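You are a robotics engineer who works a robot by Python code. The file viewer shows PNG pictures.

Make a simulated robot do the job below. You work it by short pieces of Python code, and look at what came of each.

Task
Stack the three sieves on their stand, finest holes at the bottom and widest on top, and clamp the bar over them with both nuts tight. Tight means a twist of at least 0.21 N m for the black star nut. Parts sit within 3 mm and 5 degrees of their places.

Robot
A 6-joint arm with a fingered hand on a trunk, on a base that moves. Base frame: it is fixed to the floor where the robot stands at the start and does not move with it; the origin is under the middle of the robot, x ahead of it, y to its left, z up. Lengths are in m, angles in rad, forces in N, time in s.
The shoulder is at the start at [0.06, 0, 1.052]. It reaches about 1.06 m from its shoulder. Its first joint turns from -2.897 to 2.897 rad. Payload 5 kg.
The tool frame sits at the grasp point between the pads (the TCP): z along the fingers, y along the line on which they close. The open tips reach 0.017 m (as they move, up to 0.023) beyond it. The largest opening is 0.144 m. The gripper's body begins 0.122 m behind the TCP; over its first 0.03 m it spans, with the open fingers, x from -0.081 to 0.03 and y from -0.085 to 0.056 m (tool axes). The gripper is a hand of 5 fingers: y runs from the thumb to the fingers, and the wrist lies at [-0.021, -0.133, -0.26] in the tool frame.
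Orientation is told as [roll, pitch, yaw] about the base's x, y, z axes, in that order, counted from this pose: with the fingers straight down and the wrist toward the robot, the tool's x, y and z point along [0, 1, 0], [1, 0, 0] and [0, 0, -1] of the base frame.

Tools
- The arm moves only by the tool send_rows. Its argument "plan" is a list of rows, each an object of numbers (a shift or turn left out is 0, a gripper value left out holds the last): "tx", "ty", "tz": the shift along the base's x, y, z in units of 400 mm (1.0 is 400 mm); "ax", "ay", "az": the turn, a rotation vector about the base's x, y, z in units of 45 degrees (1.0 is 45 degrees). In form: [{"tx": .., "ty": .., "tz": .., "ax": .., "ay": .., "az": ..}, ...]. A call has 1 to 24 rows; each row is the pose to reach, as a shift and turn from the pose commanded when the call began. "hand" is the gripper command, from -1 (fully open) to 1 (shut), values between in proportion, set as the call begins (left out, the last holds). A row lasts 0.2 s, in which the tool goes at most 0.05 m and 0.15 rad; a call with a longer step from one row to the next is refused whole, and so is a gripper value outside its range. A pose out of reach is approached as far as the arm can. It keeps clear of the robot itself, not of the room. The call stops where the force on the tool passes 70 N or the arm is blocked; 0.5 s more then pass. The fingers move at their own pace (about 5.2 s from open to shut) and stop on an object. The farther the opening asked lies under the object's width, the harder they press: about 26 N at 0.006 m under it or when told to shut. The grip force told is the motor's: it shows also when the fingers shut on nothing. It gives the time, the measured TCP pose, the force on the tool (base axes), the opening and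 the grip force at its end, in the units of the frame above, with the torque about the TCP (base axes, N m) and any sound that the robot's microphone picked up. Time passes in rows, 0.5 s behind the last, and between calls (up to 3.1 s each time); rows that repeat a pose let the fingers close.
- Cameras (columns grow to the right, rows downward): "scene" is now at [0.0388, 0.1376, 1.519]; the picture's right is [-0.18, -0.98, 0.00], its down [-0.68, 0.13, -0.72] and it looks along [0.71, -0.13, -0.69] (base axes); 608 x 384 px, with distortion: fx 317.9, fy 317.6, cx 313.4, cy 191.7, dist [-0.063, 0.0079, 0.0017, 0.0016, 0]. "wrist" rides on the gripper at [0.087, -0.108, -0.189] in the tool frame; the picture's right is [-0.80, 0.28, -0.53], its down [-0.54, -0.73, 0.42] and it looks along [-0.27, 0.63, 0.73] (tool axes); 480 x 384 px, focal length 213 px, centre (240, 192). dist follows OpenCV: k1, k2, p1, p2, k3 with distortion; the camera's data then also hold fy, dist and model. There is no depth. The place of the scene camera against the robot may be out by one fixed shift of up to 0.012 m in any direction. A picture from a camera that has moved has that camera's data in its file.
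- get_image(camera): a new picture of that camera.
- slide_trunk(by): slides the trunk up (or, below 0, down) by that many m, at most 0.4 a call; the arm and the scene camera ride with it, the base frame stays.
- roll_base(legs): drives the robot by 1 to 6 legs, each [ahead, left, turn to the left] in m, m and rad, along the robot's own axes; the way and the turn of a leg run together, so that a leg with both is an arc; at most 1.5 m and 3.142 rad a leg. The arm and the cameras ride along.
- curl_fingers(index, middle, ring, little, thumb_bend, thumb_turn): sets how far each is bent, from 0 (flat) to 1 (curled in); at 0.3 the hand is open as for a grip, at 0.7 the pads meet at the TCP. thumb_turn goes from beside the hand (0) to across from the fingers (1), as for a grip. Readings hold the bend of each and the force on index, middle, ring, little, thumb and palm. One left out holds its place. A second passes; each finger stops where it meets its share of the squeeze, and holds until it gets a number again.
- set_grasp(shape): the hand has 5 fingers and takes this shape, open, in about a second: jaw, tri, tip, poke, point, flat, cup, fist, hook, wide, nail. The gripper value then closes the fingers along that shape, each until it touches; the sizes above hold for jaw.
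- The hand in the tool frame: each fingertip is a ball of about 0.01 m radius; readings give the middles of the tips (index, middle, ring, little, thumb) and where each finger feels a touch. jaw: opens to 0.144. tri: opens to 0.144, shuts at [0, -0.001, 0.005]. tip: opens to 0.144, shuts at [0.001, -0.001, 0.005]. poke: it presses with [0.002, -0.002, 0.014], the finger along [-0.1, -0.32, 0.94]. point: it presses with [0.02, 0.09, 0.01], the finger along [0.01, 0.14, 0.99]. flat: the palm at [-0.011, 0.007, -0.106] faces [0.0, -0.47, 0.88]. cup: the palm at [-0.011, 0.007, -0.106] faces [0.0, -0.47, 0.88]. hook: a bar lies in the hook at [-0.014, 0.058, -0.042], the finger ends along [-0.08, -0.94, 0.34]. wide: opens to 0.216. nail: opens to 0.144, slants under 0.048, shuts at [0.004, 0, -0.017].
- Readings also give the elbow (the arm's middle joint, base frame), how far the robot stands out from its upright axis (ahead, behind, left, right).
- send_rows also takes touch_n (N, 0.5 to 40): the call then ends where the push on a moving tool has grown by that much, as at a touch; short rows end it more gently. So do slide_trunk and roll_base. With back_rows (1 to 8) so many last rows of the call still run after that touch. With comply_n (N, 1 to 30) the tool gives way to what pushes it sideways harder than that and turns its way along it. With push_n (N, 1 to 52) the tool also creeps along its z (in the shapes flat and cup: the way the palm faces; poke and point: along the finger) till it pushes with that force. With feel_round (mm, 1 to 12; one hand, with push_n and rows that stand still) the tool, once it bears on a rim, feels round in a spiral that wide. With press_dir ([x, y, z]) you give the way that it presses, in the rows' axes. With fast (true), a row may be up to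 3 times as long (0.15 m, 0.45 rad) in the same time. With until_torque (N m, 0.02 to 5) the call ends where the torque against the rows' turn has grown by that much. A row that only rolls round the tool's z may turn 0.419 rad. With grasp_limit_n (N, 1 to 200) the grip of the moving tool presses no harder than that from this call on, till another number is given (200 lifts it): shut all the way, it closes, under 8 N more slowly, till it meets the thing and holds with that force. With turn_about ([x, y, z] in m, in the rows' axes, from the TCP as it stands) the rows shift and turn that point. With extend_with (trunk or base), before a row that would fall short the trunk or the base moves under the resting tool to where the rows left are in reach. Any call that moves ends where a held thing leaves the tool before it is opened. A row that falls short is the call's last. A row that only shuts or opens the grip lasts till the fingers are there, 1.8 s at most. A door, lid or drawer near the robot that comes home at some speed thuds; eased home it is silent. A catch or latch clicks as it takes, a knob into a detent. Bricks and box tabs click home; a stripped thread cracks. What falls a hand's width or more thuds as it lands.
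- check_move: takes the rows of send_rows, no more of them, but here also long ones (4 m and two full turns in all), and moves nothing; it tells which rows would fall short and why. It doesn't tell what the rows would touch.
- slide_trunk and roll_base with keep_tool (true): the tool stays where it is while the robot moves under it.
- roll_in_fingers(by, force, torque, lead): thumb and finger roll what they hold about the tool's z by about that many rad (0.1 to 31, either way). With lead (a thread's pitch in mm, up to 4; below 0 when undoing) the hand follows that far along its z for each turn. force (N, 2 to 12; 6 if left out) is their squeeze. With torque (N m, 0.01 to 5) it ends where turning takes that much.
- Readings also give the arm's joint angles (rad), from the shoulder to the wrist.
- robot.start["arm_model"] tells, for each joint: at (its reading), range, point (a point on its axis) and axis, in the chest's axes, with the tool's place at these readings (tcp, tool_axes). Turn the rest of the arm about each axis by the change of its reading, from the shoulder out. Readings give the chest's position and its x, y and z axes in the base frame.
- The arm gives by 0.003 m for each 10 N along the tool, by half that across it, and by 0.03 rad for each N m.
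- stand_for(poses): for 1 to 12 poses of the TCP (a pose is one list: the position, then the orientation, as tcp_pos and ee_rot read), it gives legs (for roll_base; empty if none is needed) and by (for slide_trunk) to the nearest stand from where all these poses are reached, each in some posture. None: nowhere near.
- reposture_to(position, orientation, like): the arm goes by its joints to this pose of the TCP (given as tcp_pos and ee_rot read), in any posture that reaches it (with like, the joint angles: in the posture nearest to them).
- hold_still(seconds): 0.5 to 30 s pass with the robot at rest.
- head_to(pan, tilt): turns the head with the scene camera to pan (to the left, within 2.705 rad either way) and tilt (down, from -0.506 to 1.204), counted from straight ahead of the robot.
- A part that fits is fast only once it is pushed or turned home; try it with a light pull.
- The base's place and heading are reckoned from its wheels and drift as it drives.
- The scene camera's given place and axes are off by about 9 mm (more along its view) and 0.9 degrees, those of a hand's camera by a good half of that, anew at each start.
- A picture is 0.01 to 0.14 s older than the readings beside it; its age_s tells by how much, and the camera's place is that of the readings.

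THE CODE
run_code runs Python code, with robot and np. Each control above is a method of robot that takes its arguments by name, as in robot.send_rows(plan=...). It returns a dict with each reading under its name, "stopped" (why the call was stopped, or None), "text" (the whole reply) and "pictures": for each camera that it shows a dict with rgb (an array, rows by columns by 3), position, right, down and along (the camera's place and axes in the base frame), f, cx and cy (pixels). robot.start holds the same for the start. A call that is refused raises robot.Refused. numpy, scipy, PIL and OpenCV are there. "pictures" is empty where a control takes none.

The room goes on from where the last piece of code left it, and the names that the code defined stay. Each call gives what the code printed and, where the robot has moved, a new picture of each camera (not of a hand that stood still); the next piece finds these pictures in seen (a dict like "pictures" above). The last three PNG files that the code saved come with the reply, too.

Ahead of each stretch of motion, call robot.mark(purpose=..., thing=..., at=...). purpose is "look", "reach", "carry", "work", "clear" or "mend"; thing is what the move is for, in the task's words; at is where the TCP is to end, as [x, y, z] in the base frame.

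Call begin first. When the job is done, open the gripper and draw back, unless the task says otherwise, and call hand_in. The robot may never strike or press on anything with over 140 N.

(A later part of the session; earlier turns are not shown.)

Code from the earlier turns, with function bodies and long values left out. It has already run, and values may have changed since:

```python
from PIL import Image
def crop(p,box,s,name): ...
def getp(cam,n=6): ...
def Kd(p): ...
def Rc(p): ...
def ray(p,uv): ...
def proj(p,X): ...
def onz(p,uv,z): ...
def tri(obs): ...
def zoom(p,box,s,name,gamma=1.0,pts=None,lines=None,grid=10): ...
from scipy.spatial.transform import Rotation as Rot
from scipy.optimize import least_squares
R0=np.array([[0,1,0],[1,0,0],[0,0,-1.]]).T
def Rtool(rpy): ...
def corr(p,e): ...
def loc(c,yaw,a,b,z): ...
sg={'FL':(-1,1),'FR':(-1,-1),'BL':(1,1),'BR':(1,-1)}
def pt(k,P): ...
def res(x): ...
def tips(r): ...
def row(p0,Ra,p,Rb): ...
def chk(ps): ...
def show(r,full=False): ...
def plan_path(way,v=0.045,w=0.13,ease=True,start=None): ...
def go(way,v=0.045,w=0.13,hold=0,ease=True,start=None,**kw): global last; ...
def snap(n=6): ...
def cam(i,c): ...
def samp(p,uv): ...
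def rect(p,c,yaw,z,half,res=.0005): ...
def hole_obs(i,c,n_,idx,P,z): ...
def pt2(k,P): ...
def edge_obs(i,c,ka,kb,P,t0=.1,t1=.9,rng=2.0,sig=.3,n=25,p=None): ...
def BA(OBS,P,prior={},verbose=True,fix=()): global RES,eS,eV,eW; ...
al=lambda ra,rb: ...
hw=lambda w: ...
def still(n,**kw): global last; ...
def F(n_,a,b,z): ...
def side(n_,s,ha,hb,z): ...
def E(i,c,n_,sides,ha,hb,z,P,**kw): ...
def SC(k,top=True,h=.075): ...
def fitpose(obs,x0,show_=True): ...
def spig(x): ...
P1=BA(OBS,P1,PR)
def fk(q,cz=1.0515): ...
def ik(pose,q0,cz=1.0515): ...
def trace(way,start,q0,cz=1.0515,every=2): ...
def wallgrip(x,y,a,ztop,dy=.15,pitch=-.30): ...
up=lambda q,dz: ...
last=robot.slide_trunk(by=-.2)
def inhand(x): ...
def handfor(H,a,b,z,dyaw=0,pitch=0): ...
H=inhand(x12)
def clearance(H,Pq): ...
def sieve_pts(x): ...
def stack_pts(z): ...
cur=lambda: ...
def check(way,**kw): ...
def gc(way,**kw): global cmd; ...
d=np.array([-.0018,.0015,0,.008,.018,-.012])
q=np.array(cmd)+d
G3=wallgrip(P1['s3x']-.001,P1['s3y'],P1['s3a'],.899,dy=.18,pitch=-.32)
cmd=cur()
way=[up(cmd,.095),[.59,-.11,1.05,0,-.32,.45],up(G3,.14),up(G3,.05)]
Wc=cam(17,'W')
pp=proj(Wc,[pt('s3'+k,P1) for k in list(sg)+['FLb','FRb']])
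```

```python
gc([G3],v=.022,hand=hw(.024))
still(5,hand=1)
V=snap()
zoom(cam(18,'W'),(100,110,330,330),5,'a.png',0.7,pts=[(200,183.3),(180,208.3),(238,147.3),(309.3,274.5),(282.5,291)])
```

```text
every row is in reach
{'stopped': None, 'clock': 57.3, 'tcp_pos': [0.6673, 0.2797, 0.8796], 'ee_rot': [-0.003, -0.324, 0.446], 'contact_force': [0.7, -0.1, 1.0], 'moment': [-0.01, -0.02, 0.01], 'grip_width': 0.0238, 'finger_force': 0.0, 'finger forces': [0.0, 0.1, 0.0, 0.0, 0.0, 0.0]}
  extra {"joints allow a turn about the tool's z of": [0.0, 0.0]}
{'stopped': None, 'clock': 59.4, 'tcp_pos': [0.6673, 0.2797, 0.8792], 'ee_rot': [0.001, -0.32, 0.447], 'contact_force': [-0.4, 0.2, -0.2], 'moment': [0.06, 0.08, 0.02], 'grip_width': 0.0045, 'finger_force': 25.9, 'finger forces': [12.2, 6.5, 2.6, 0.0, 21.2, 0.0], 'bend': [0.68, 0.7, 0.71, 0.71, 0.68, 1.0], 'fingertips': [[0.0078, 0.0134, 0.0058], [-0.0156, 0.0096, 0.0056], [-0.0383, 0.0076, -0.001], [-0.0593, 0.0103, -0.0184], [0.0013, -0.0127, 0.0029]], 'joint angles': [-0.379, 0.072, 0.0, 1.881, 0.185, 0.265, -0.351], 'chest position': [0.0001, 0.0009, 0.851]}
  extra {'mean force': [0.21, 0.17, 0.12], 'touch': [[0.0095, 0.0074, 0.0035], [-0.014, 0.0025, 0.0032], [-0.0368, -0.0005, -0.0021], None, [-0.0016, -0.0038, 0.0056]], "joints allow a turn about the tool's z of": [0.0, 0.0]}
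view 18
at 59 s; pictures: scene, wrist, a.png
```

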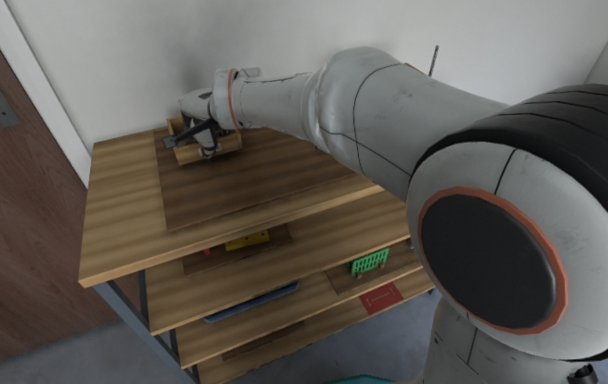

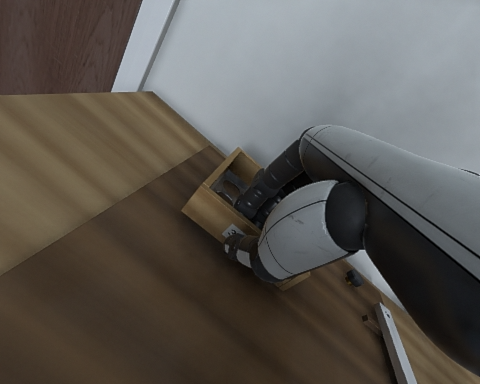

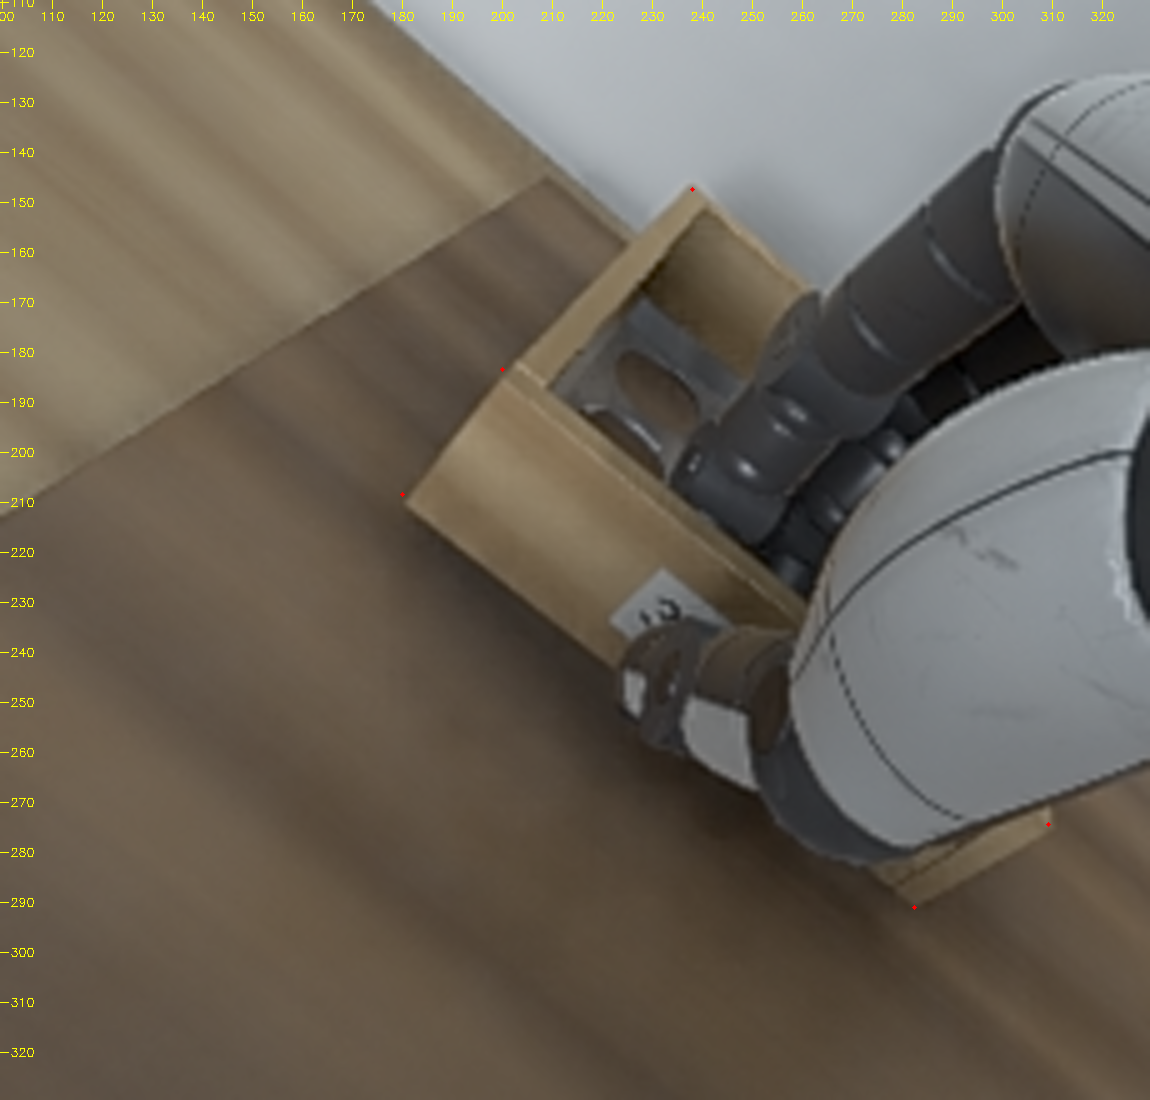

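```python
T3=[.6640,-.2060,1.001,-.01,-.335,.45]
robot.mark(purpose='carry',thing='widest sieve (33 mm)',at=T3[:3])
way=[up(G3,.09),[.64,.12,1.11,0,-.335,.45],[T3[0]-.002,T3[1]+.008,1.112,*T3[3:]],up(T3,.10),up(T3,.023)]
clearance(H,plan_path(way,start=cmd,v=.036)[1])
gc(way,v=.036); show(last,True)
V=snap()
zoom(cam(19,'W'),(100,110,330,330),5,'a.png',0.7,pts=proj(cam(19,'W'),stack_pts(.981)))
zoom(cam(19,'S'),(330,25,460,150),8,'b.png',0.7,pts=proj(cam(19,'S'),stack_pts(.981)))
```

```text
[ 0.666  0.28   0.897  0.    -0.32   0.453] bottom 0.864 rods [0.304 0.493]
[ 0.665  0.274  0.931  0.    -0.321  0.453] bottom 0.899 rods [0.298 0.487]
[ 0.663  0.261  0.964  0.    -0.322  0.453] bottom 0.932 rods [0.285 0.474]
[ 0.66   0.243  0.994  0.    -0.324  0.453] bottom 0.962 rods [0.267 0.457]
[ 0.656  0.22   1.021  0.    -0.326  0.452] bottom 0.989 rods [0.246 0.435]
[ 0.652  0.194  1.045 -0.    -0.328  0.452] bottom 1.013 rods [0.221 0.411]
[ 0.649  0.165  1.065 -0.    -0.33   0.451] bottom 1.034 rods [0.194 0.384]
[ 0.647  0.134  1.081 -0.001 -0.332  0.451] bottom 1.05 rods [0.163 0.353]
[ 0.646  0.101  1.092 -0.001 -0.333  0.45 ] bottom 1.062 rods [0.131 0.321]
[ 0.646  0.067  1.101 -0.002 -0.334  0.45 ] bottom 1.07 rods [0.098 0.288]
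[ 0.647  0.032  1.107 -0.003 -0.335  0.45 ] bottom 1.076 rods [0.064 0.254]
[ 0.649 -0.003  1.11  -0.004 -0.335  0.45 ] bottom 1.08 rods [0.029 0.219]
[ 0.651 -0.039  1.111 -0.005 -0.335  0.45 ] bottom 1.081 rods [-0.003  0.184]
[ 0.653 -0.074  1.111 -0.006 -0.335  0.45 ] bottom 1.081 rods [-0.003  0.149]
[ 0.656 -0.109  1.111 -0.007 -0.335  0.45 ] bottom 1.081 rods [-0.003  0.115]
[ 0.658 -0.144  1.111 -0.008 -0.335  0.45 ] bottom 1.081 rods [-0.003  0.08 ]
[ 0.661 -0.179  1.11  -0.009 -0.335  0.45 ] bottom 1.08 rods [-0.003  0.045]
[ 0.664 -0.204  1.095 -0.01  -0.335  0.45 ] bottom 1.065 rods [0.014 0.02 ]
[ 0.664 -0.206  1.059 -0.01  -0.335  0.45 ] bottom 1.03 rods [0.015 0.018]
[ 0.664 -0.206  1.035 -0.01  -0.335  0.45 ] bottom 1.005 rods [0.016 0.018]
[ 0.664 -0.206  1.024 -0.01  -0.335  0.45 ] bottom 0.994 rods [0.016 0.018]
every row is in reach
{'stopped': None, 'clock': 64.6, 'tcp_pos': [0.6639, -0.2057, 1.0234], 'ee_rot': [-0.011, -0.332, 0.451], 'contact_force': [0.3, 0.4, -2.4], 'moment': [0.01, 0.18, 0.0], 'grip_width': 0.0049, 'finger_force': 26.1, 'finger forces': [14.2, 7.3, 2.4, 0.1, 23.7, 0.0]}
  extra {'touch': [[0.0088, 0.0082, 0.0032], [-0.0136, 0.0028, 0.0032], [-0.0382, -0.0005, -0.0028], None, [-0.0019, -0.0046, 0.0063]], "joints allow a turn about the tool's z of": [2.618, -1.047]}
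{'stopped': None, 'clock': 64.6, 'tcp_pos': [0.6639, -0.2057, 1.0234], 'ee_rot': [-0.011, -0.332, 0.451], 'contact_force': [0.3, 0.4, -2.4], 'moment': [0.01, 0.18, 0.0], 'grip_width': 0.0049, 'finger_force': 26.1, 'finger forces': [14.2, 7.3, 2.4, 0.1, 23.7, 0.0], 'bend': [0.67, 0.7, 0.71, 0.71, 0.69, 1.0], 'fingertips': [[0.008, 0.0152, 0.0056], [-0.0148, 0.01, 0.0053], [-0.0383, 0.0076, -0.001], [-0.0593, 0.0103, -0.0184], [0.0013, -0.0127, 0.0029]], 'joint angles': [0.641, 0.216, 0.0, 1.356, 0.529, 1.379, -1.688], 'chest position': [0.0007, -0.0003, 0.8521]}
  extra {'touch': [[0.0088, 0.0082, 0.0032], [-0.0136, 0.0028, 0.0032], [-0.0382, -0.0005, -0.0028], None, [-0.0019, -0.0046, 0.0063]], "joints allow a turn about the tool's z of": [2.618, -1.047]}
view 19
at 65 s; pictures: scene, wrist, a.png, b.png
```

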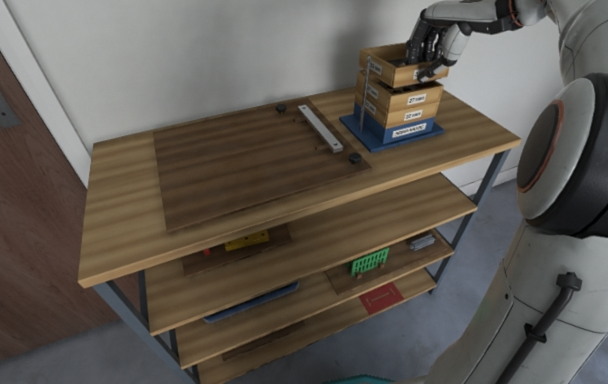

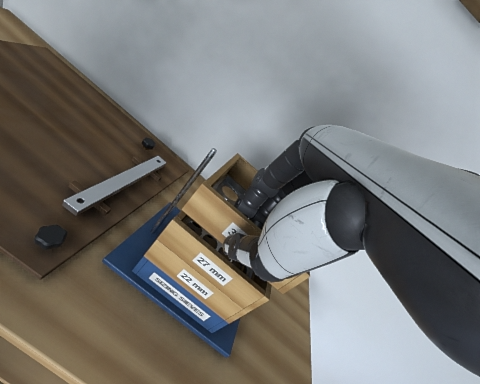

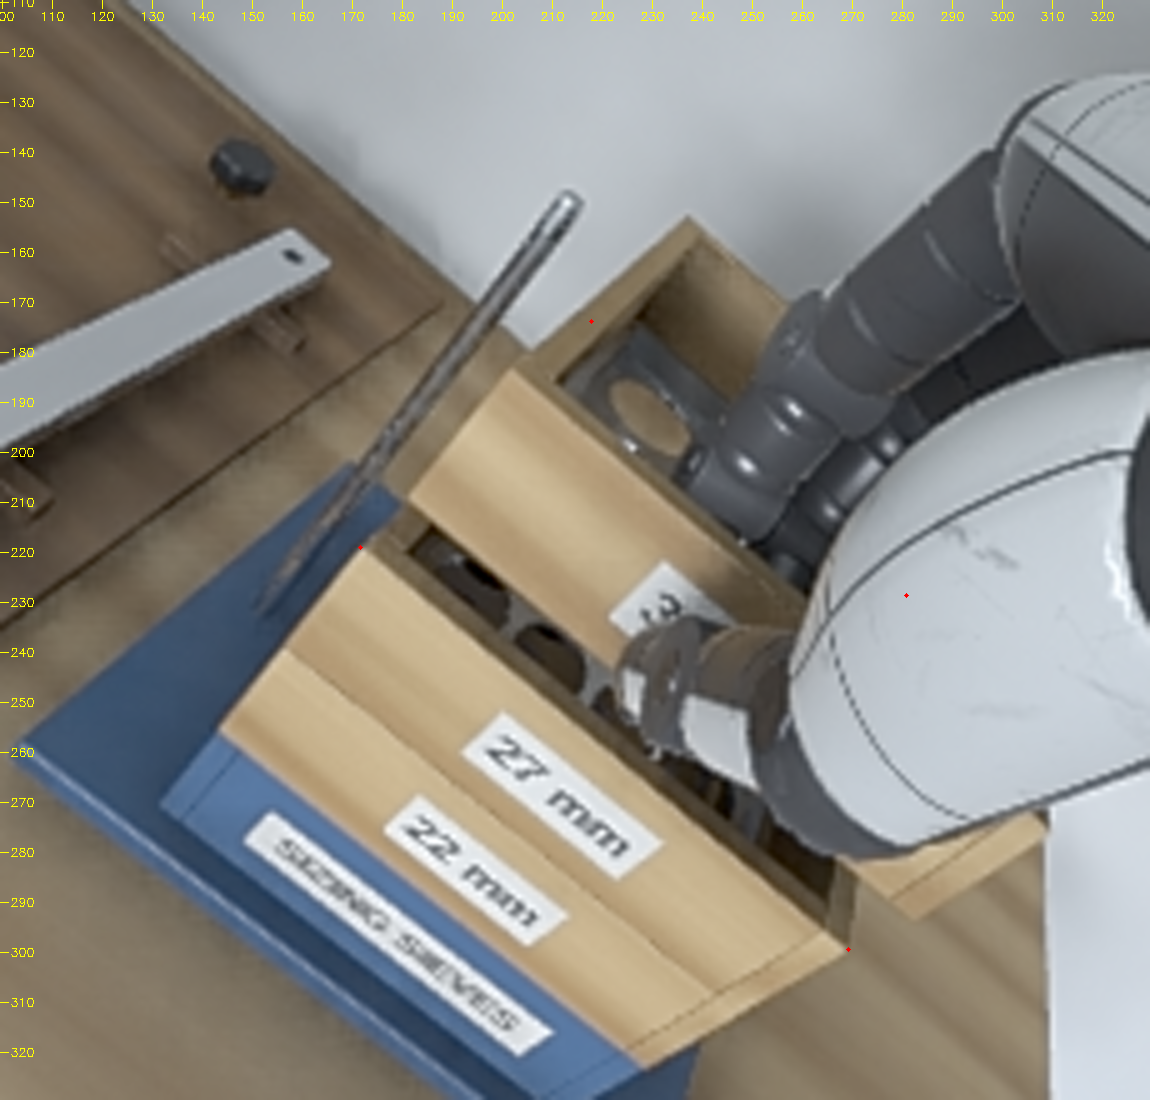

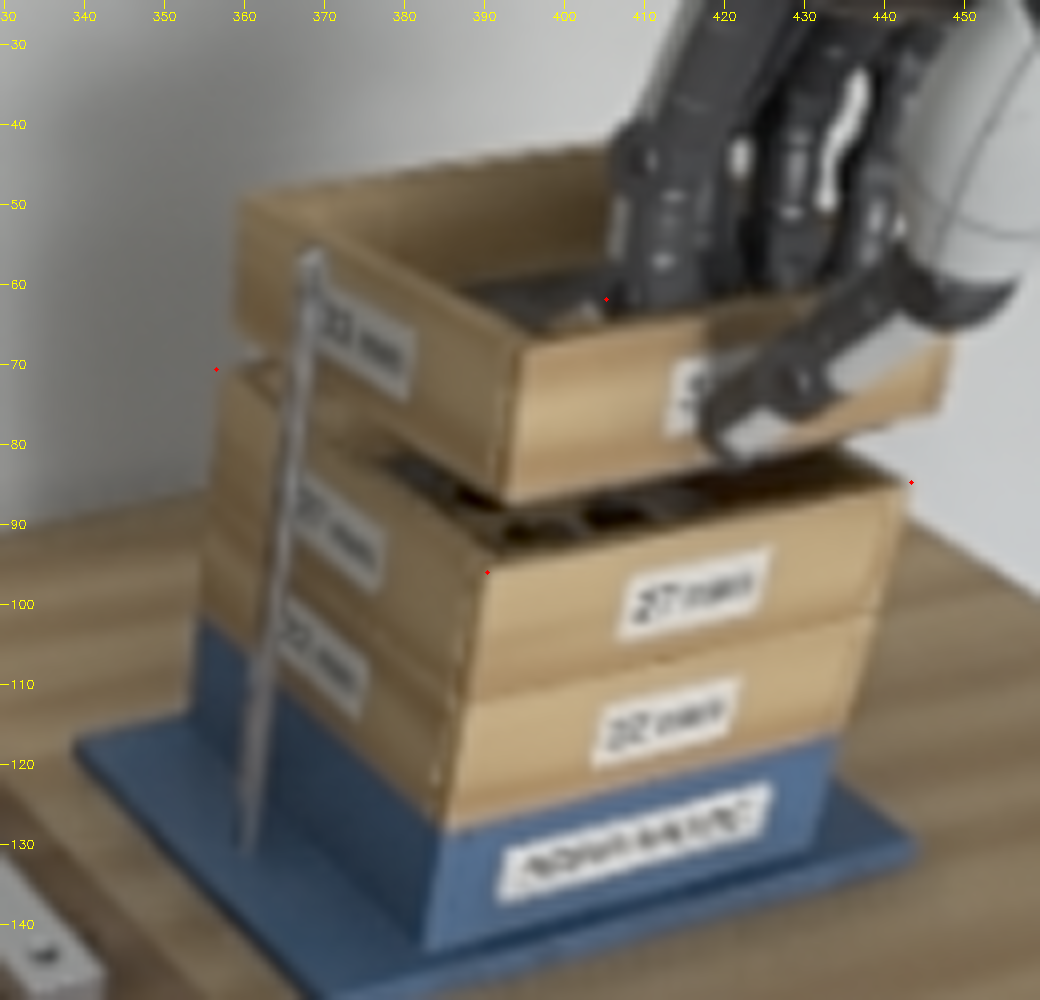

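```python
def SC(k,top=True,h=.075): return np.array([sg[k][0]*h,sg[k][1]*h,0 if top else -.042])
Wc=cam(19,'W');Sc=cam(19,'S')
xa=fitpose([(Wc,SC('FL'),(172,219),.6),(Wc,SC('FL',0),(155.7,239),.6),(Wc,SC('FR'),(269.3,299.8),.5),(Wc,SC('FR',0),(246,313),.7),(Sc,SC('FL'),(390,95.7),.5),(Sc,SC('FR'),(443.2,84.7),.5),(Sc,SC('BL'),(356.7,71),.6),(Sc,SC('FL',0),(387.4,113.2),.6)],np.array([.739,-.2,.98,.23,0,0]))
xb=fitpose([(Wc,SC('FL'),(202.3,183.4),.6),(Wc,SC('FL',0),(181.2,208.5),.5),(Wc,SC('BL'),(237.2,152.5),.5),(Wc,SC('FR'),(309,275.7),.5),(Wc,SC('FR',0),(282.5,293.7),.5),(Sc,SC('FL'),(394.5,68.5),.5),(Sc,SC('FL',0),(392.3,87.7),.5),(Sc,SC('FR',0),(447,75.7),.6),(Sc,SC('BL'),(359,49.2),.6),(Sc,SC('BL',0),(358.2,65.5),.5)],np.array([.739,-.2,1.04,.23,0,0]))
print(xb-xa); spig(xb)
H=inhand(xb); R=Rot.from_euler('ZYX',[(xa[3]+P1['sta'])/2,.008,0]).as_matrix()
tg=np.array([*(xa[:3]+[0,0,.042]+R@H[0]),*Rot.from_matrix(R@H[1]@R0.T).as_euler('xyz')]); print(tg,tg-cur())
```

```text
pos [ 0.7388 -0.2004  0.9798] yaw,pitch,roll [0.2271 0.0141 0.0029] sd [0.0009 0.0005 0.0012 0.0093 0.0125 0.0101] res [-0.3 -0.3  0.4 -0.8 -0.5  0.1  1.4 -0.3  0.8  0.7  0.6  0.6 -0.2  0.7  0.3 -0.3]
pos [ 0.7416 -0.2013  1.0389] yaw,pitch,roll [ 0.2187  0.0576 -0.009 ] sd [0.0007 0.0004 0.0007 0.006  0.0068 0.0062] res [-0.8 -0.5 -0.   1.2  1.   0.1  2.   0.  -0.4 -0.1  0.2 -0.4 -0.3 -0.4 -0.9  1.1 -0.3 -0.4 -0.7  1.3]
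[ 0.0028 -0.001   0.059  -0.0084  0.0435 -0.012 ]
FL [-0.0651  0.064   0.9941]
FR [-0.0665 -0.067   0.9953]
BL [0.0657 0.0625 0.9866]
BR [ 0.0643 -0.0685  0.9878]
TCP in sieve [-0.0758  0.0128 -0.0197] hand rel. ypr [ 0.2337 -0.3902 -0.0158]
[ 0.6619 -0.2051  1.0027 -0.0138 -0.3824  0.4617] [-0.002   0.0006 -0.0207 -0.0028 -0.0504  0.0107]
at 65 s; pictures: none, as the robot has not moved
```

```python
tg[0]+=.0005;tg[4]+=.005
gc([up(tg,.010),up(tg,-.005)],v=.005,w=.03,touch_n=6)
V=snap()
zoom(cam(20,'W'),(100,110,330,330),5,'a.png',0.7)
zoom(cam(20,'S'),(330,25,460,150),8,'b.png',0.7,pts=proj(cam(20,'S'),stack_pts(1.023)))
```

```text
every row is in reach
{'stopped': "stopped in row 7: the force on the tool changed by as much as was asked; the commanded pose now lies on the row's line, as far along as the tool got", 'clock': 66.6, 'tcp_pos': [0.6613, -0.2054, 1.0028], 'ee_rot': [-0.015, -0.374, 0.46], 'contact_force': [1.5, 0.1, -1.1], 'moment': [0.03, 0.14, 0.0], 'grip_width': 0.005, 'finger_force': 26.4, 'finger forces': [14.6, 7.3, 2.2, 0.0, 23.1, 0.1]}
  extra {'touch': [[0.0097, 0.0078, 0.0034], [-0.0132, 0.003, 0.0027], [-0.037, -0.001, -0.0023], None, [-0.0007, -0.0043, 0.0055]], "joints allow a turn about the tool's z of": [2.793, -1.047], 'stopped in row 7': "the force on the tool changed by as much as was asked; the commanded pose now lies on the row's line, as far along as the tool got"}
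view 20
at 67 s; pictures: scene, wrist, a.png, b.png
```

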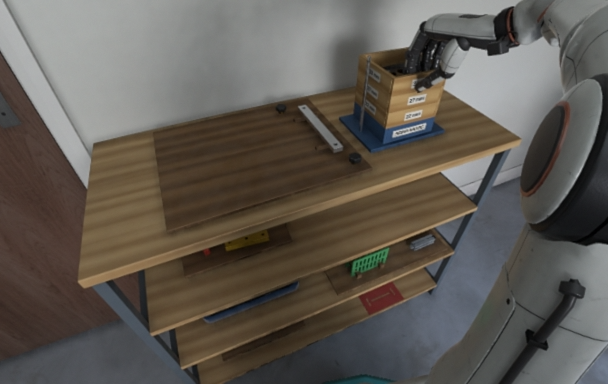

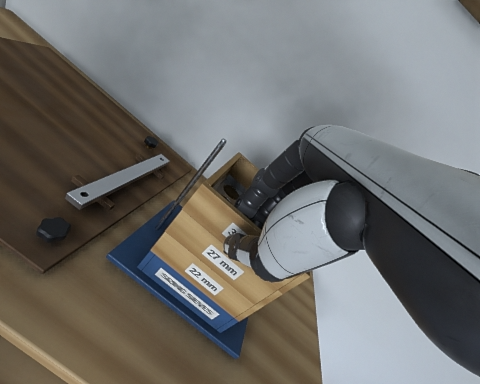

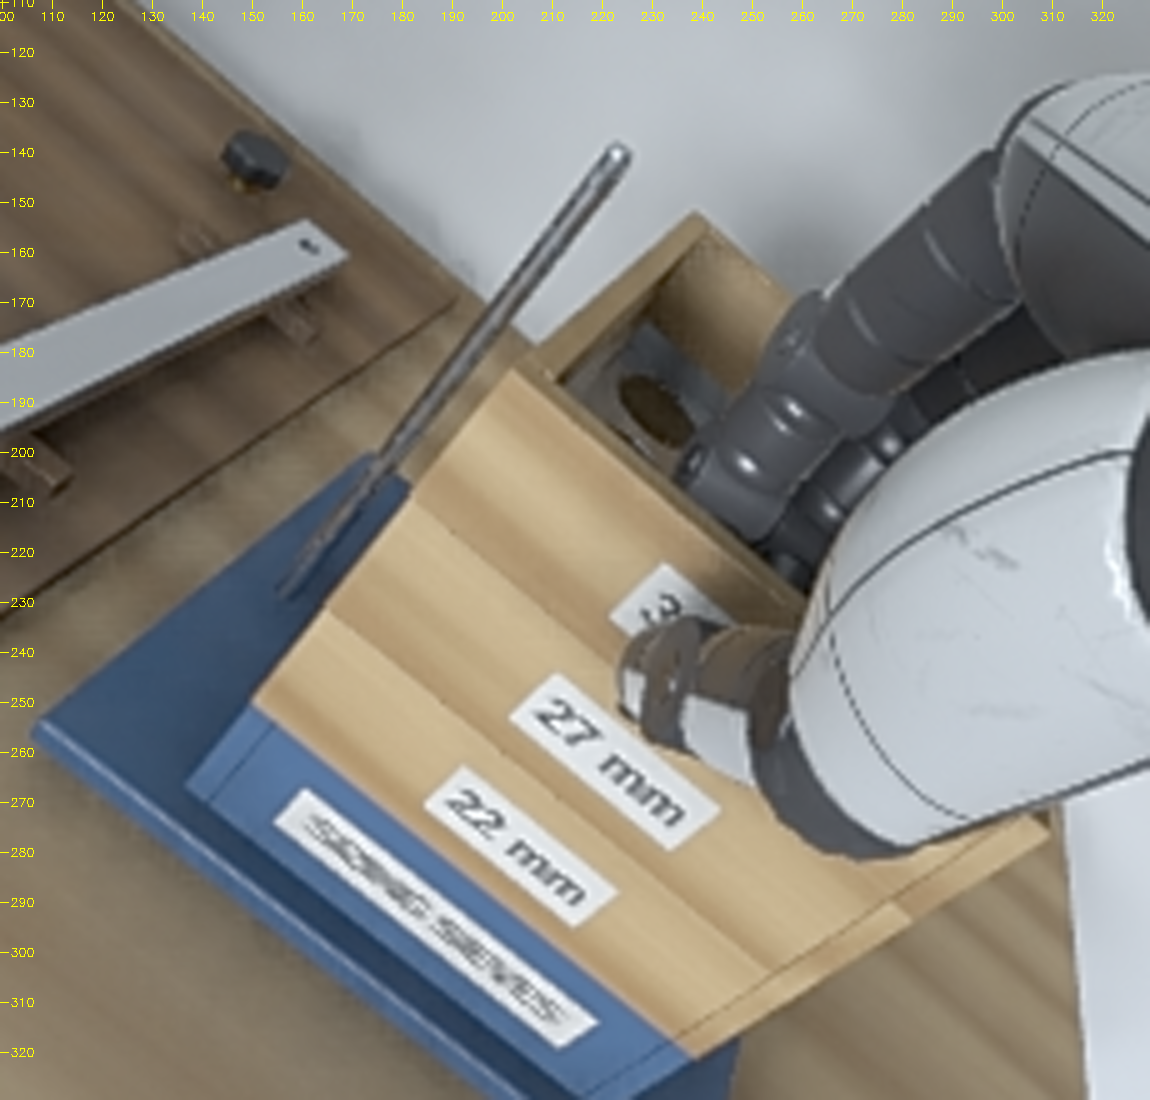

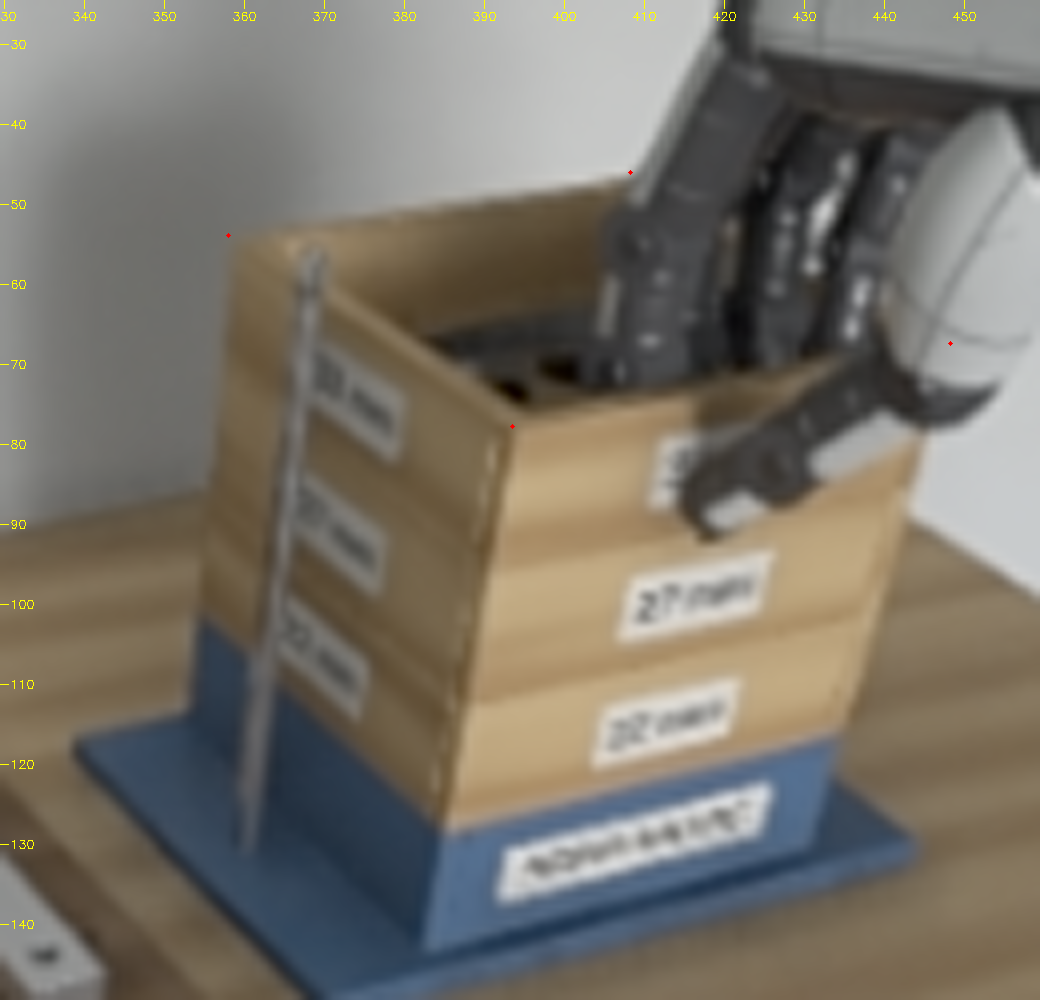

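```python
Wc=cam(7,'W')
zoom(Wc,(30,130,130,235),10,'a.png',0.6)
zoom(cam(17,'W'),(310,270,380,340),14,'b.png',0.5)
zoom(cam(6,'W'),(140,25,280,110),8,'c.png',0.6)
```

```text
at 67 s; pictures: a.png, b.png, c.png
```

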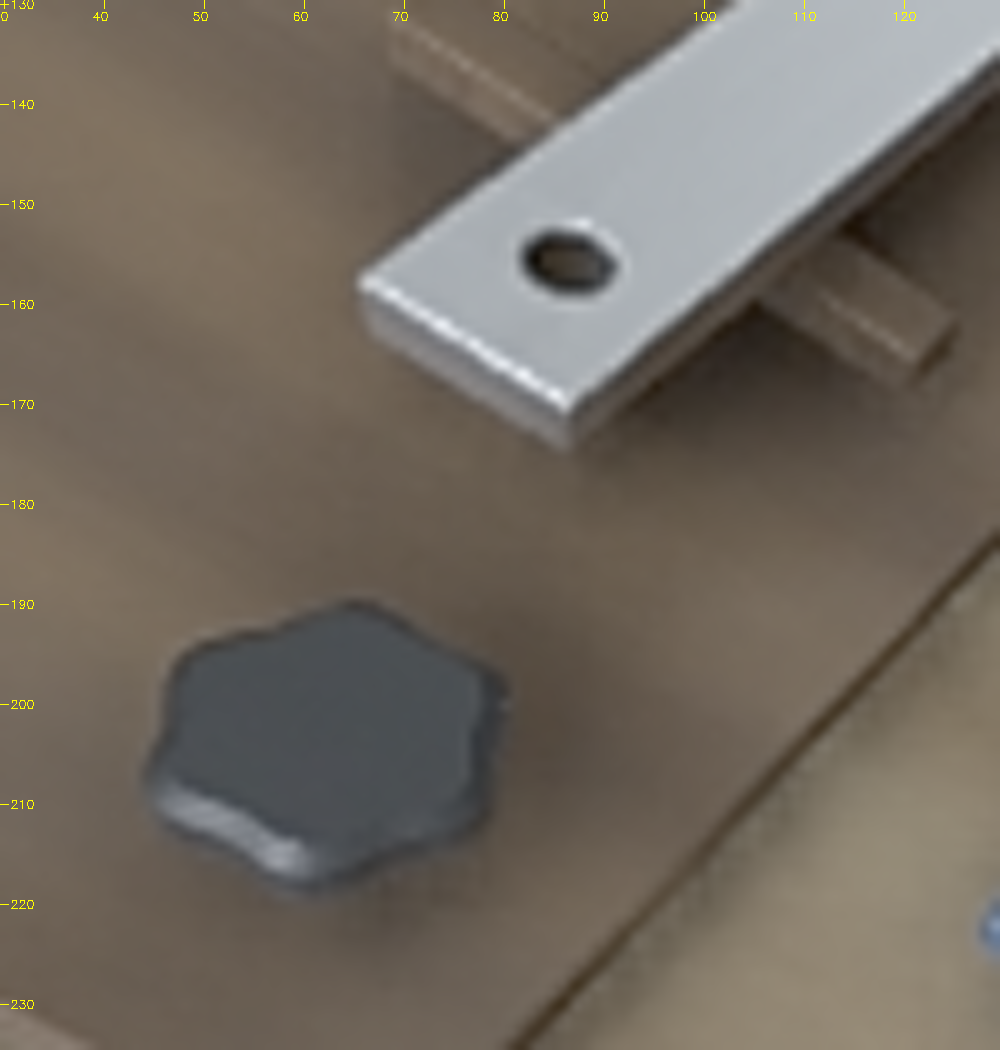

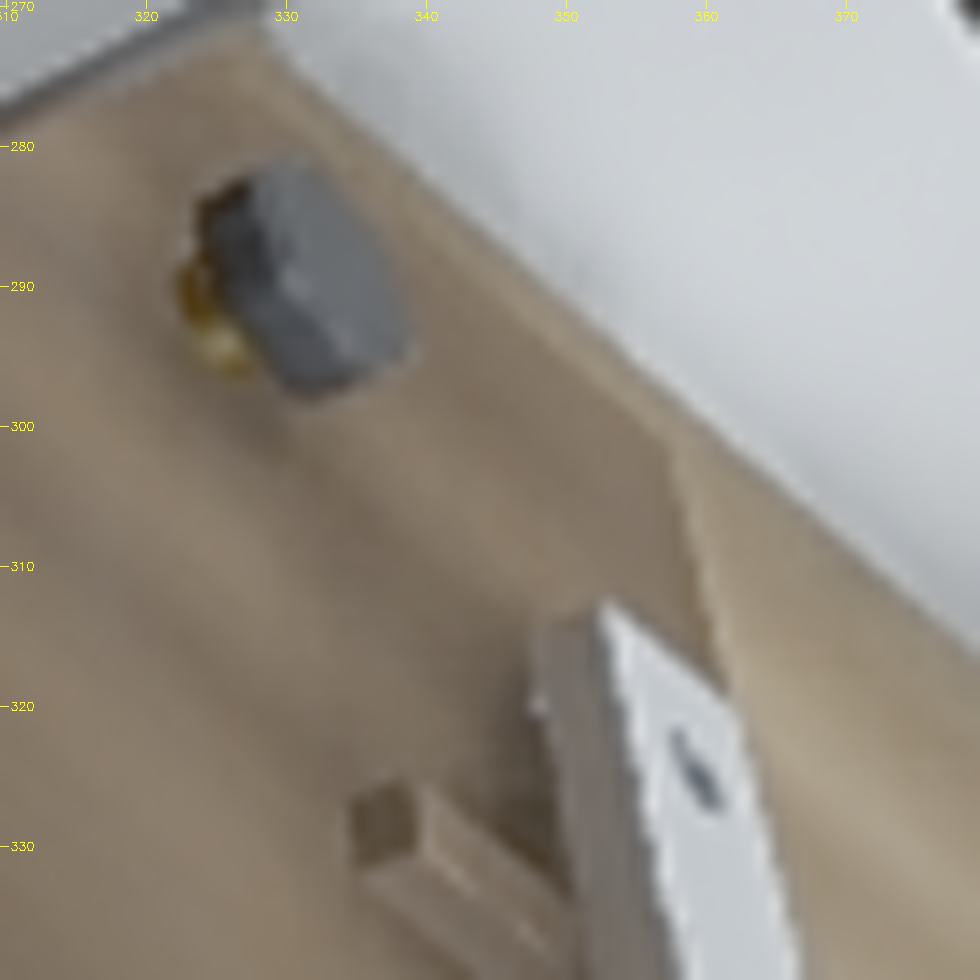

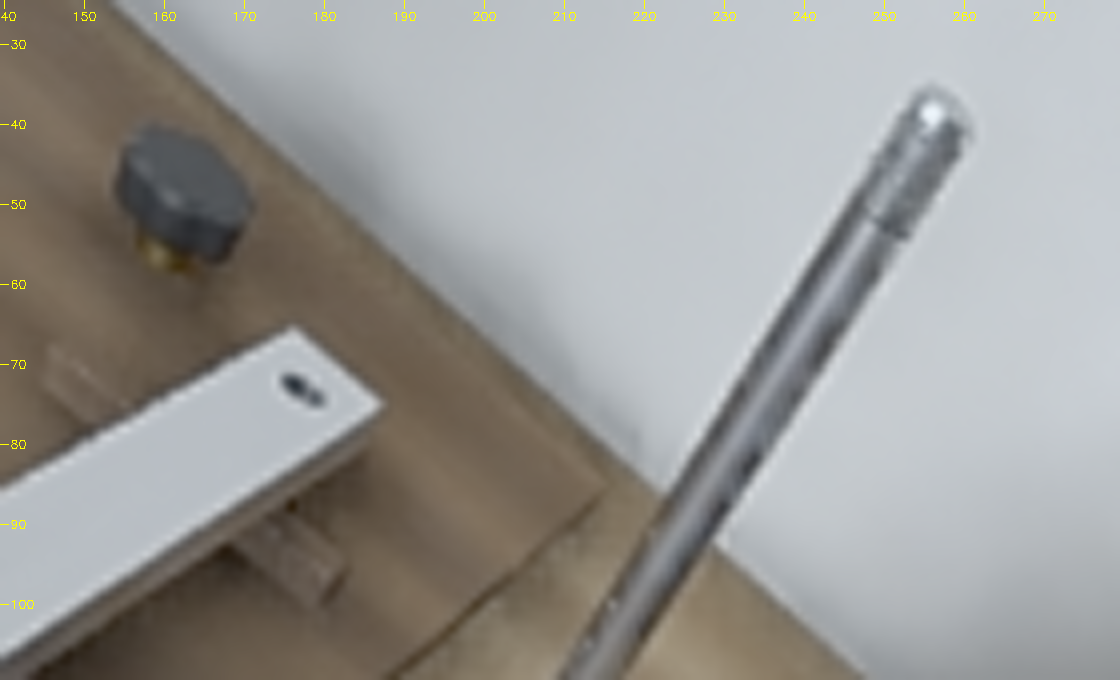

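```python
def zof(p,uv,xy):
    v=ray(p,uv);o=p['position'];t=((np.array(xy[:2])-o[:2])@v[:2])/(v[:2]@v[:2]);return o[2]+t*v[2]
def zfit(p,uv,xy):
    return least_squares(lambda z:proj(p,[xy[0],xy[1],z[0]])[0]-uv,[.9]).x[0]
W7=cam(7,'W');W17=cam(17,'W');W6=cam(6,'W');W4=cam(4,'W')
c=onz(W17,(352.6,312.2),P1['bz']);print('bar thick',P1['bz']-zfit(W17,(347.5,314.5),c))
c=onz(W7,(86.5,170.3),P1['bz']);print('bar thick',P1['bz']-zfit(W7,(86.5,174.8),c))
print('hole d',np.linalg.norm(onz(W7,(81.7,155),.872)-onz(W7,(91.4,156.3),.872)))
rl=pt('rodL',P1);print('rod d',7.8/213.2*((rl-W6['position'])@W6['along']),'thread from',zfit(W6,(250,53),rl),'top',zfit(W6,(257.3,38),rl))
nF,e=tri([(W17,np.array([333.7,288.3])),(W6,np.array([162.8,46.7])),(W4,np.array([110.8,137.3])),(cam(4,'S'),np.array([284.7,162.3]))]);print('nutF top',nF,e)
print('head bottom',zfit(W17,(328.6,290.6),nF),'boss bottom',zfit(W17,(324.8,292.7),nF),zfit(W6,(160,56),nF))
nN,e=tri([(W7,np.array([61.3,203.5])),(W4,np.array([23.7,292.3])),(cam(4,'S'),np.array([347.8,215.2])),(cam(0,'W'),np.array([129.5,185.7]))]);print('nutN top',nN,e)
ims=[rect(cam(i,'W'),nN,0,nN[2],.03,.0002)[0] for i in(4,5,6,7)]
ims2=[rect(cam(i,'W'),nF,0,nN[2],.03,.0002)[0] for i in(4,5,7,19)]
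Image.fromarray((255*(np.vstack([np.hstack(ims),np.hstack(ims2)])/255)**.5).astype(np.uint8)).save('a.png')
n=np.array([np.cos(.231),np.sin(.231),0])
for i,uv in((6,(160,30)),(6,(240,103)),(4,(150,137))): print('table back edge',onz(cam(i,'W'),uv,.846)@n)
print('nutF',nF@n)
```

```text
bar thick 0.010842927590689166
bar thick 0.010541650769275934
hole d 0.009120013430163493
rod d 0.006375077720738039 thread from 1.033387592883908 top 1.0461166316496668
nutF top [0.852  0.0828 0.8701] [array([-0.4, -0.1]), array([ 0.3, -0.6]), array([-0.1,  0.3]), array([0.1, 0.1])]
head bottom 0.8592172938291268 boss bottom 0.8500592155308592 0.8500381263698853
nutN top [ 0.5933 -0.0557  0.8699] [array([ 0.4, -0.3]), array([-0.1,  0.4]), array([-0.,  0.]), array([-0.1, -0. ])]
table back edge 0.9226390422930723
table back edge 0.9195936321577663
table back edge 0.9289183668655605
nutF 0.8483151902902151
at 67 s; pictures: a.png
```

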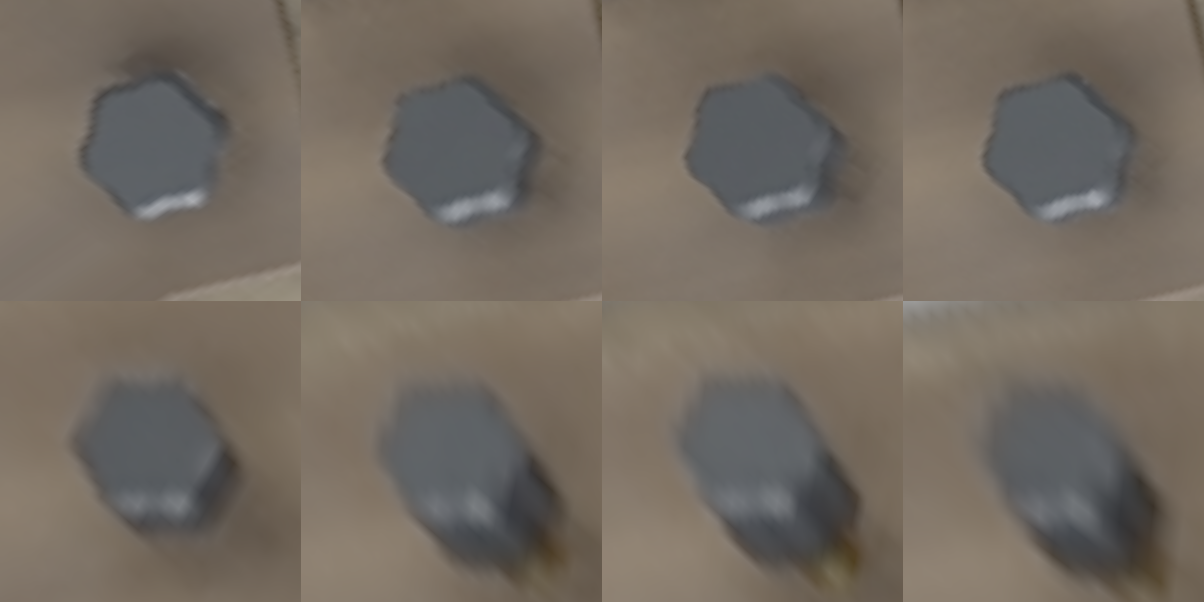

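```python
robot.mark(purpose='clear',thing='widest sieve (33 mm)',at=[.63,-.13,1.085])
still(3,hand=hw(.028))
cmd=cur()
yb=P1['ba']-np.pi/2
GB=[P1['bx'],P1['by'],.871,0,0,yb]
mid=[.62,-.13,1.085,0,-.25,.15]
way2=[[.62,.03,1.06,0,-.05,-.8],[GB[0]-.002,GB[1]+.01,1.0,0,0,yb],up(GB,.045)]
trace(way2,mid,last['joint angles'],.851)
gc([up(cmd,.08),mid])
V=snap()
robot.mark(purpose='reach',thing='bar',at=GB[:3])
last=robot.set_grasp(shape='tri'); show(last,True)
check(way2,w=.09)
```

```text
{'stopped': None, 'clock': 68.4, 'tcp_pos': [0.6613, -0.2056, 1.0029], 'ee_rot': [-0.018, -0.377, 0.462], 'contact_force': [0.1, -0.3, -0.2], 'moment': [-0.04, 0.0, 0.05], 'grip_width': 0.0265, 'finger_force': 0.0, 'finger forces': [0.1, 0.1, 0.1, 0.0, 0.0, 0.0], 'bend': [0.62, 0.62, 0.63, 0.62, 0.63, 1.0], 'fingertips': [[0.0079, 0.0242, 0.0064], [-0.0156, 0.0237, 0.0059], [-0.0387, 0.0237, 0.0], [-0.0602, 0.027, -0.0162], [0.0, -0.0253, 0.0039]], 'joint angles': [0.658, 0.197, 0.0, 1.456, 0.627, 1.333, -1.782], 'chest position': [0.0005, -0.0003, 0.8521]}
  extra {'mean force': [0.05, 0.0, -0.28], "joints allow a turn about the tool's z of": [2.793, -1.047]}
[ 0.62 -0.12  1.08  0.   -0.24  0.09] [ 0.4  -0.1   1.53  0.17  1.11 -0.92] 
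[ 0.62 -0.08  1.08  0.   -0.19 -0.15] [ 0.2  -0.14  1.56 -0.24  1.04 -0.34] 
[ 0.63 -0.04  1.07  0.   -0.14 -0.39] [ 0.   -0.1   1.52 -0.65  1.17  0.14] 
[ 0.63 -0.01  1.06  0.   -0.09 -0.63] [-0.14  0.    1.42 -0.94  1.42  0.43] 
[ 0.65  0.01  1.05  0.   -0.05 -0.87] [-0.23  0.16  1.25 -1.13  1.69  0.59] 
[ 0.69  0.02  1.02  0.   -0.02 -1.12] [-0.24  0.38  1.   -1.28  1.94  0.66] 
[ 0.73  0.01  0.96  0.   -0.   -1.31] [-0.21  0.58  0.85 -1.32  2.02  0.78] 
[ 0.74  0.    0.92  0.    0.   -1.33] [-0.2   0.58  0.96 -1.26  1.9   0.91] 
every row is in reach
{'stopped': None, 'clock': 70.6, 'tcp_pos': [0.621, -0.1288, 1.0843], 'ee_rot': [0.001, -0.252, 0.149], 'contact_force': [0.1, 0.0, -0.4], 'moment': [0.01, -0.01, 0.01], 'grip_width': 0.0265, 'finger_force': 0.0, 'finger forces': [0.1, 0.1, 0.0, 0.0, 0.0, 0.0]}
  extra {"joints allow a turn about the tool's z of": [2.269, -1.396]}
view 21
{'stopped': None, 'clock': 71.5, 'tcp_pos': [0.6193, -0.1301, 1.0841], 'ee_rot': [0.001, -0.252, 0.149], 'contact_force': [-0.3, -0.2, -0.5], 'moment': [0.04, -0.03, 0.0], 'grip_width': 0.1367, 'finger_force': 0.1, 'finger forces': [0.0, 0.1, 0.1, 0.0, 0.0, 0.0], 'bend': [0.31, 0.31, 0.93, 0.94, 0.33, 0.98], 'fingertips': [[0.0117, 0.077, 0.0063], [-0.0127, 0.0794, 0.0062], [-0.0362, -0.0101, -0.0727], [-0.0517, -0.0118, -0.0817], [-0.0005, -0.0823, 0.003]], 'joint angles': [0.45, -0.08, 0.0, 1.51, 0.244, 1.155, -1.049], 'chest position': [0.0003, 0.0, 0.8521]}
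every row is in reach
at 72 s; pictures: scene, wrist
```

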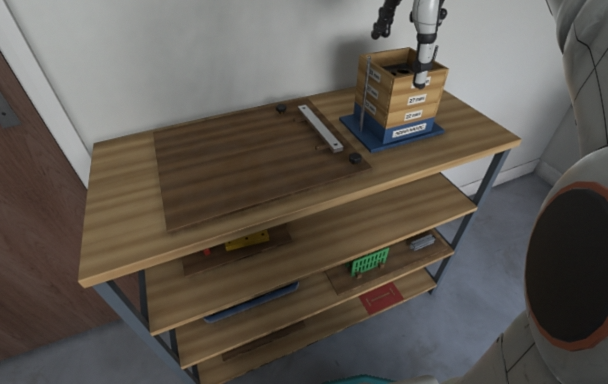

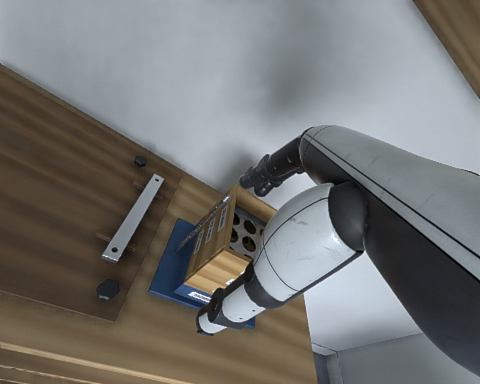

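```python
def onwall(p,uv,d=.925): v=ray(p,uv);o=p['position'];return o+v*(d-o@n)/(v@n)
for p,uv in((cam(0,'W'),(447,97)),(cam(0,'W'),(472,80)),(cam(0,'W'),(417,0)),(cam(21,'W'),(479,103)),(cam(21,'W'),(399,0))): print(onwall(p,uv),ray(p,uv))
hj=lambda w:float(np.clip(1-2*w/.144,-1,1))
gc(way2,w=.09,hand=hj(.044)); show(last,True)
V=snap()
Wc=cam(22,'W')
XB=[F('b',f'{sg[k][0]}*bl',f'{sg[k][1]}*bw','bz')(P1) for k in sg]+[pt('holeN',P1),pt('holeF',P1),nF,nN,pt('rodL',P1)]
zoom(Wc,(40,120,340,350),4,'a.png',0.7,pts=proj(Wc,XB))
```

```text
[ 1.0974 -0.6257  1.3467] [ 0.8366 -0.5476 -0.0133]
[ 1.0959 -0.6195  1.4027] [ 0.8384 -0.5428  0.0493]
[ 1.0286 -0.3333  1.4028] [ 0.958 -0.28   0.062]
[ 1.045  -0.4028  1.3986] [ 0.8462 -0.4807  0.23  ]
[ 0.9797 -0.1251  1.3897] [ 0.9555 -0.1042  0.2759]
every row is in reach
{'stopped': None, 'clock': 78.3, 'tcp_pos': [0.7371, 0.0028, 0.9166], 'ee_rot': [-0.003, -0.006, -1.33], 'contact_force': [0.8, -0.2, 0.1], 'moment': [0.05, -0.01, 0.01], 'grip_width': 0.0435, 'finger_force': 0.1, 'finger forces': [0.1, 0.0, 0.0, 0.0, 0.0, 0.0]}
  extra {"joints allow a turn about the tool's z of": [0.349, -2.618]}
{'stopped': None, 'clock': 78.3, 'tcp_pos': [0.7371, 0.0028, 0.9166], 'ee_rot': [-0.003, -0.006, -1.33], 'contact_force': [0.8, -0.2, 0.1], 'moment': [0.05, -0.01, 0.01], 'grip_width': 0.0435, 'finger_force': 0.1, 'finger forces': [0.1, 0.0, 0.0, 0.0, 0.0, 0.0], 'bend': [0.58, 0.58, 0.95, 0.96, 0.58, 1.0], 'fingertips': [[0.0119, 0.0327, 0.0069], [-0.0123, 0.0322, 0.006], [-0.035, -0.0099, -0.0784], [-0.0519, -0.0116, -0.0884], [0.0, -0.0331, 0.0037]], 'joint angles': [-0.201, 0.585, 0.0, 0.955, -1.267, 1.913, 0.902], 'chest position': [-0.0, 0.0, 0.8504]}
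  extra {"joints allow a turn about the tool's z of": [0.349, -2.618]}
view 22
at 78 s; pictures: scene, wrist, a.png
```

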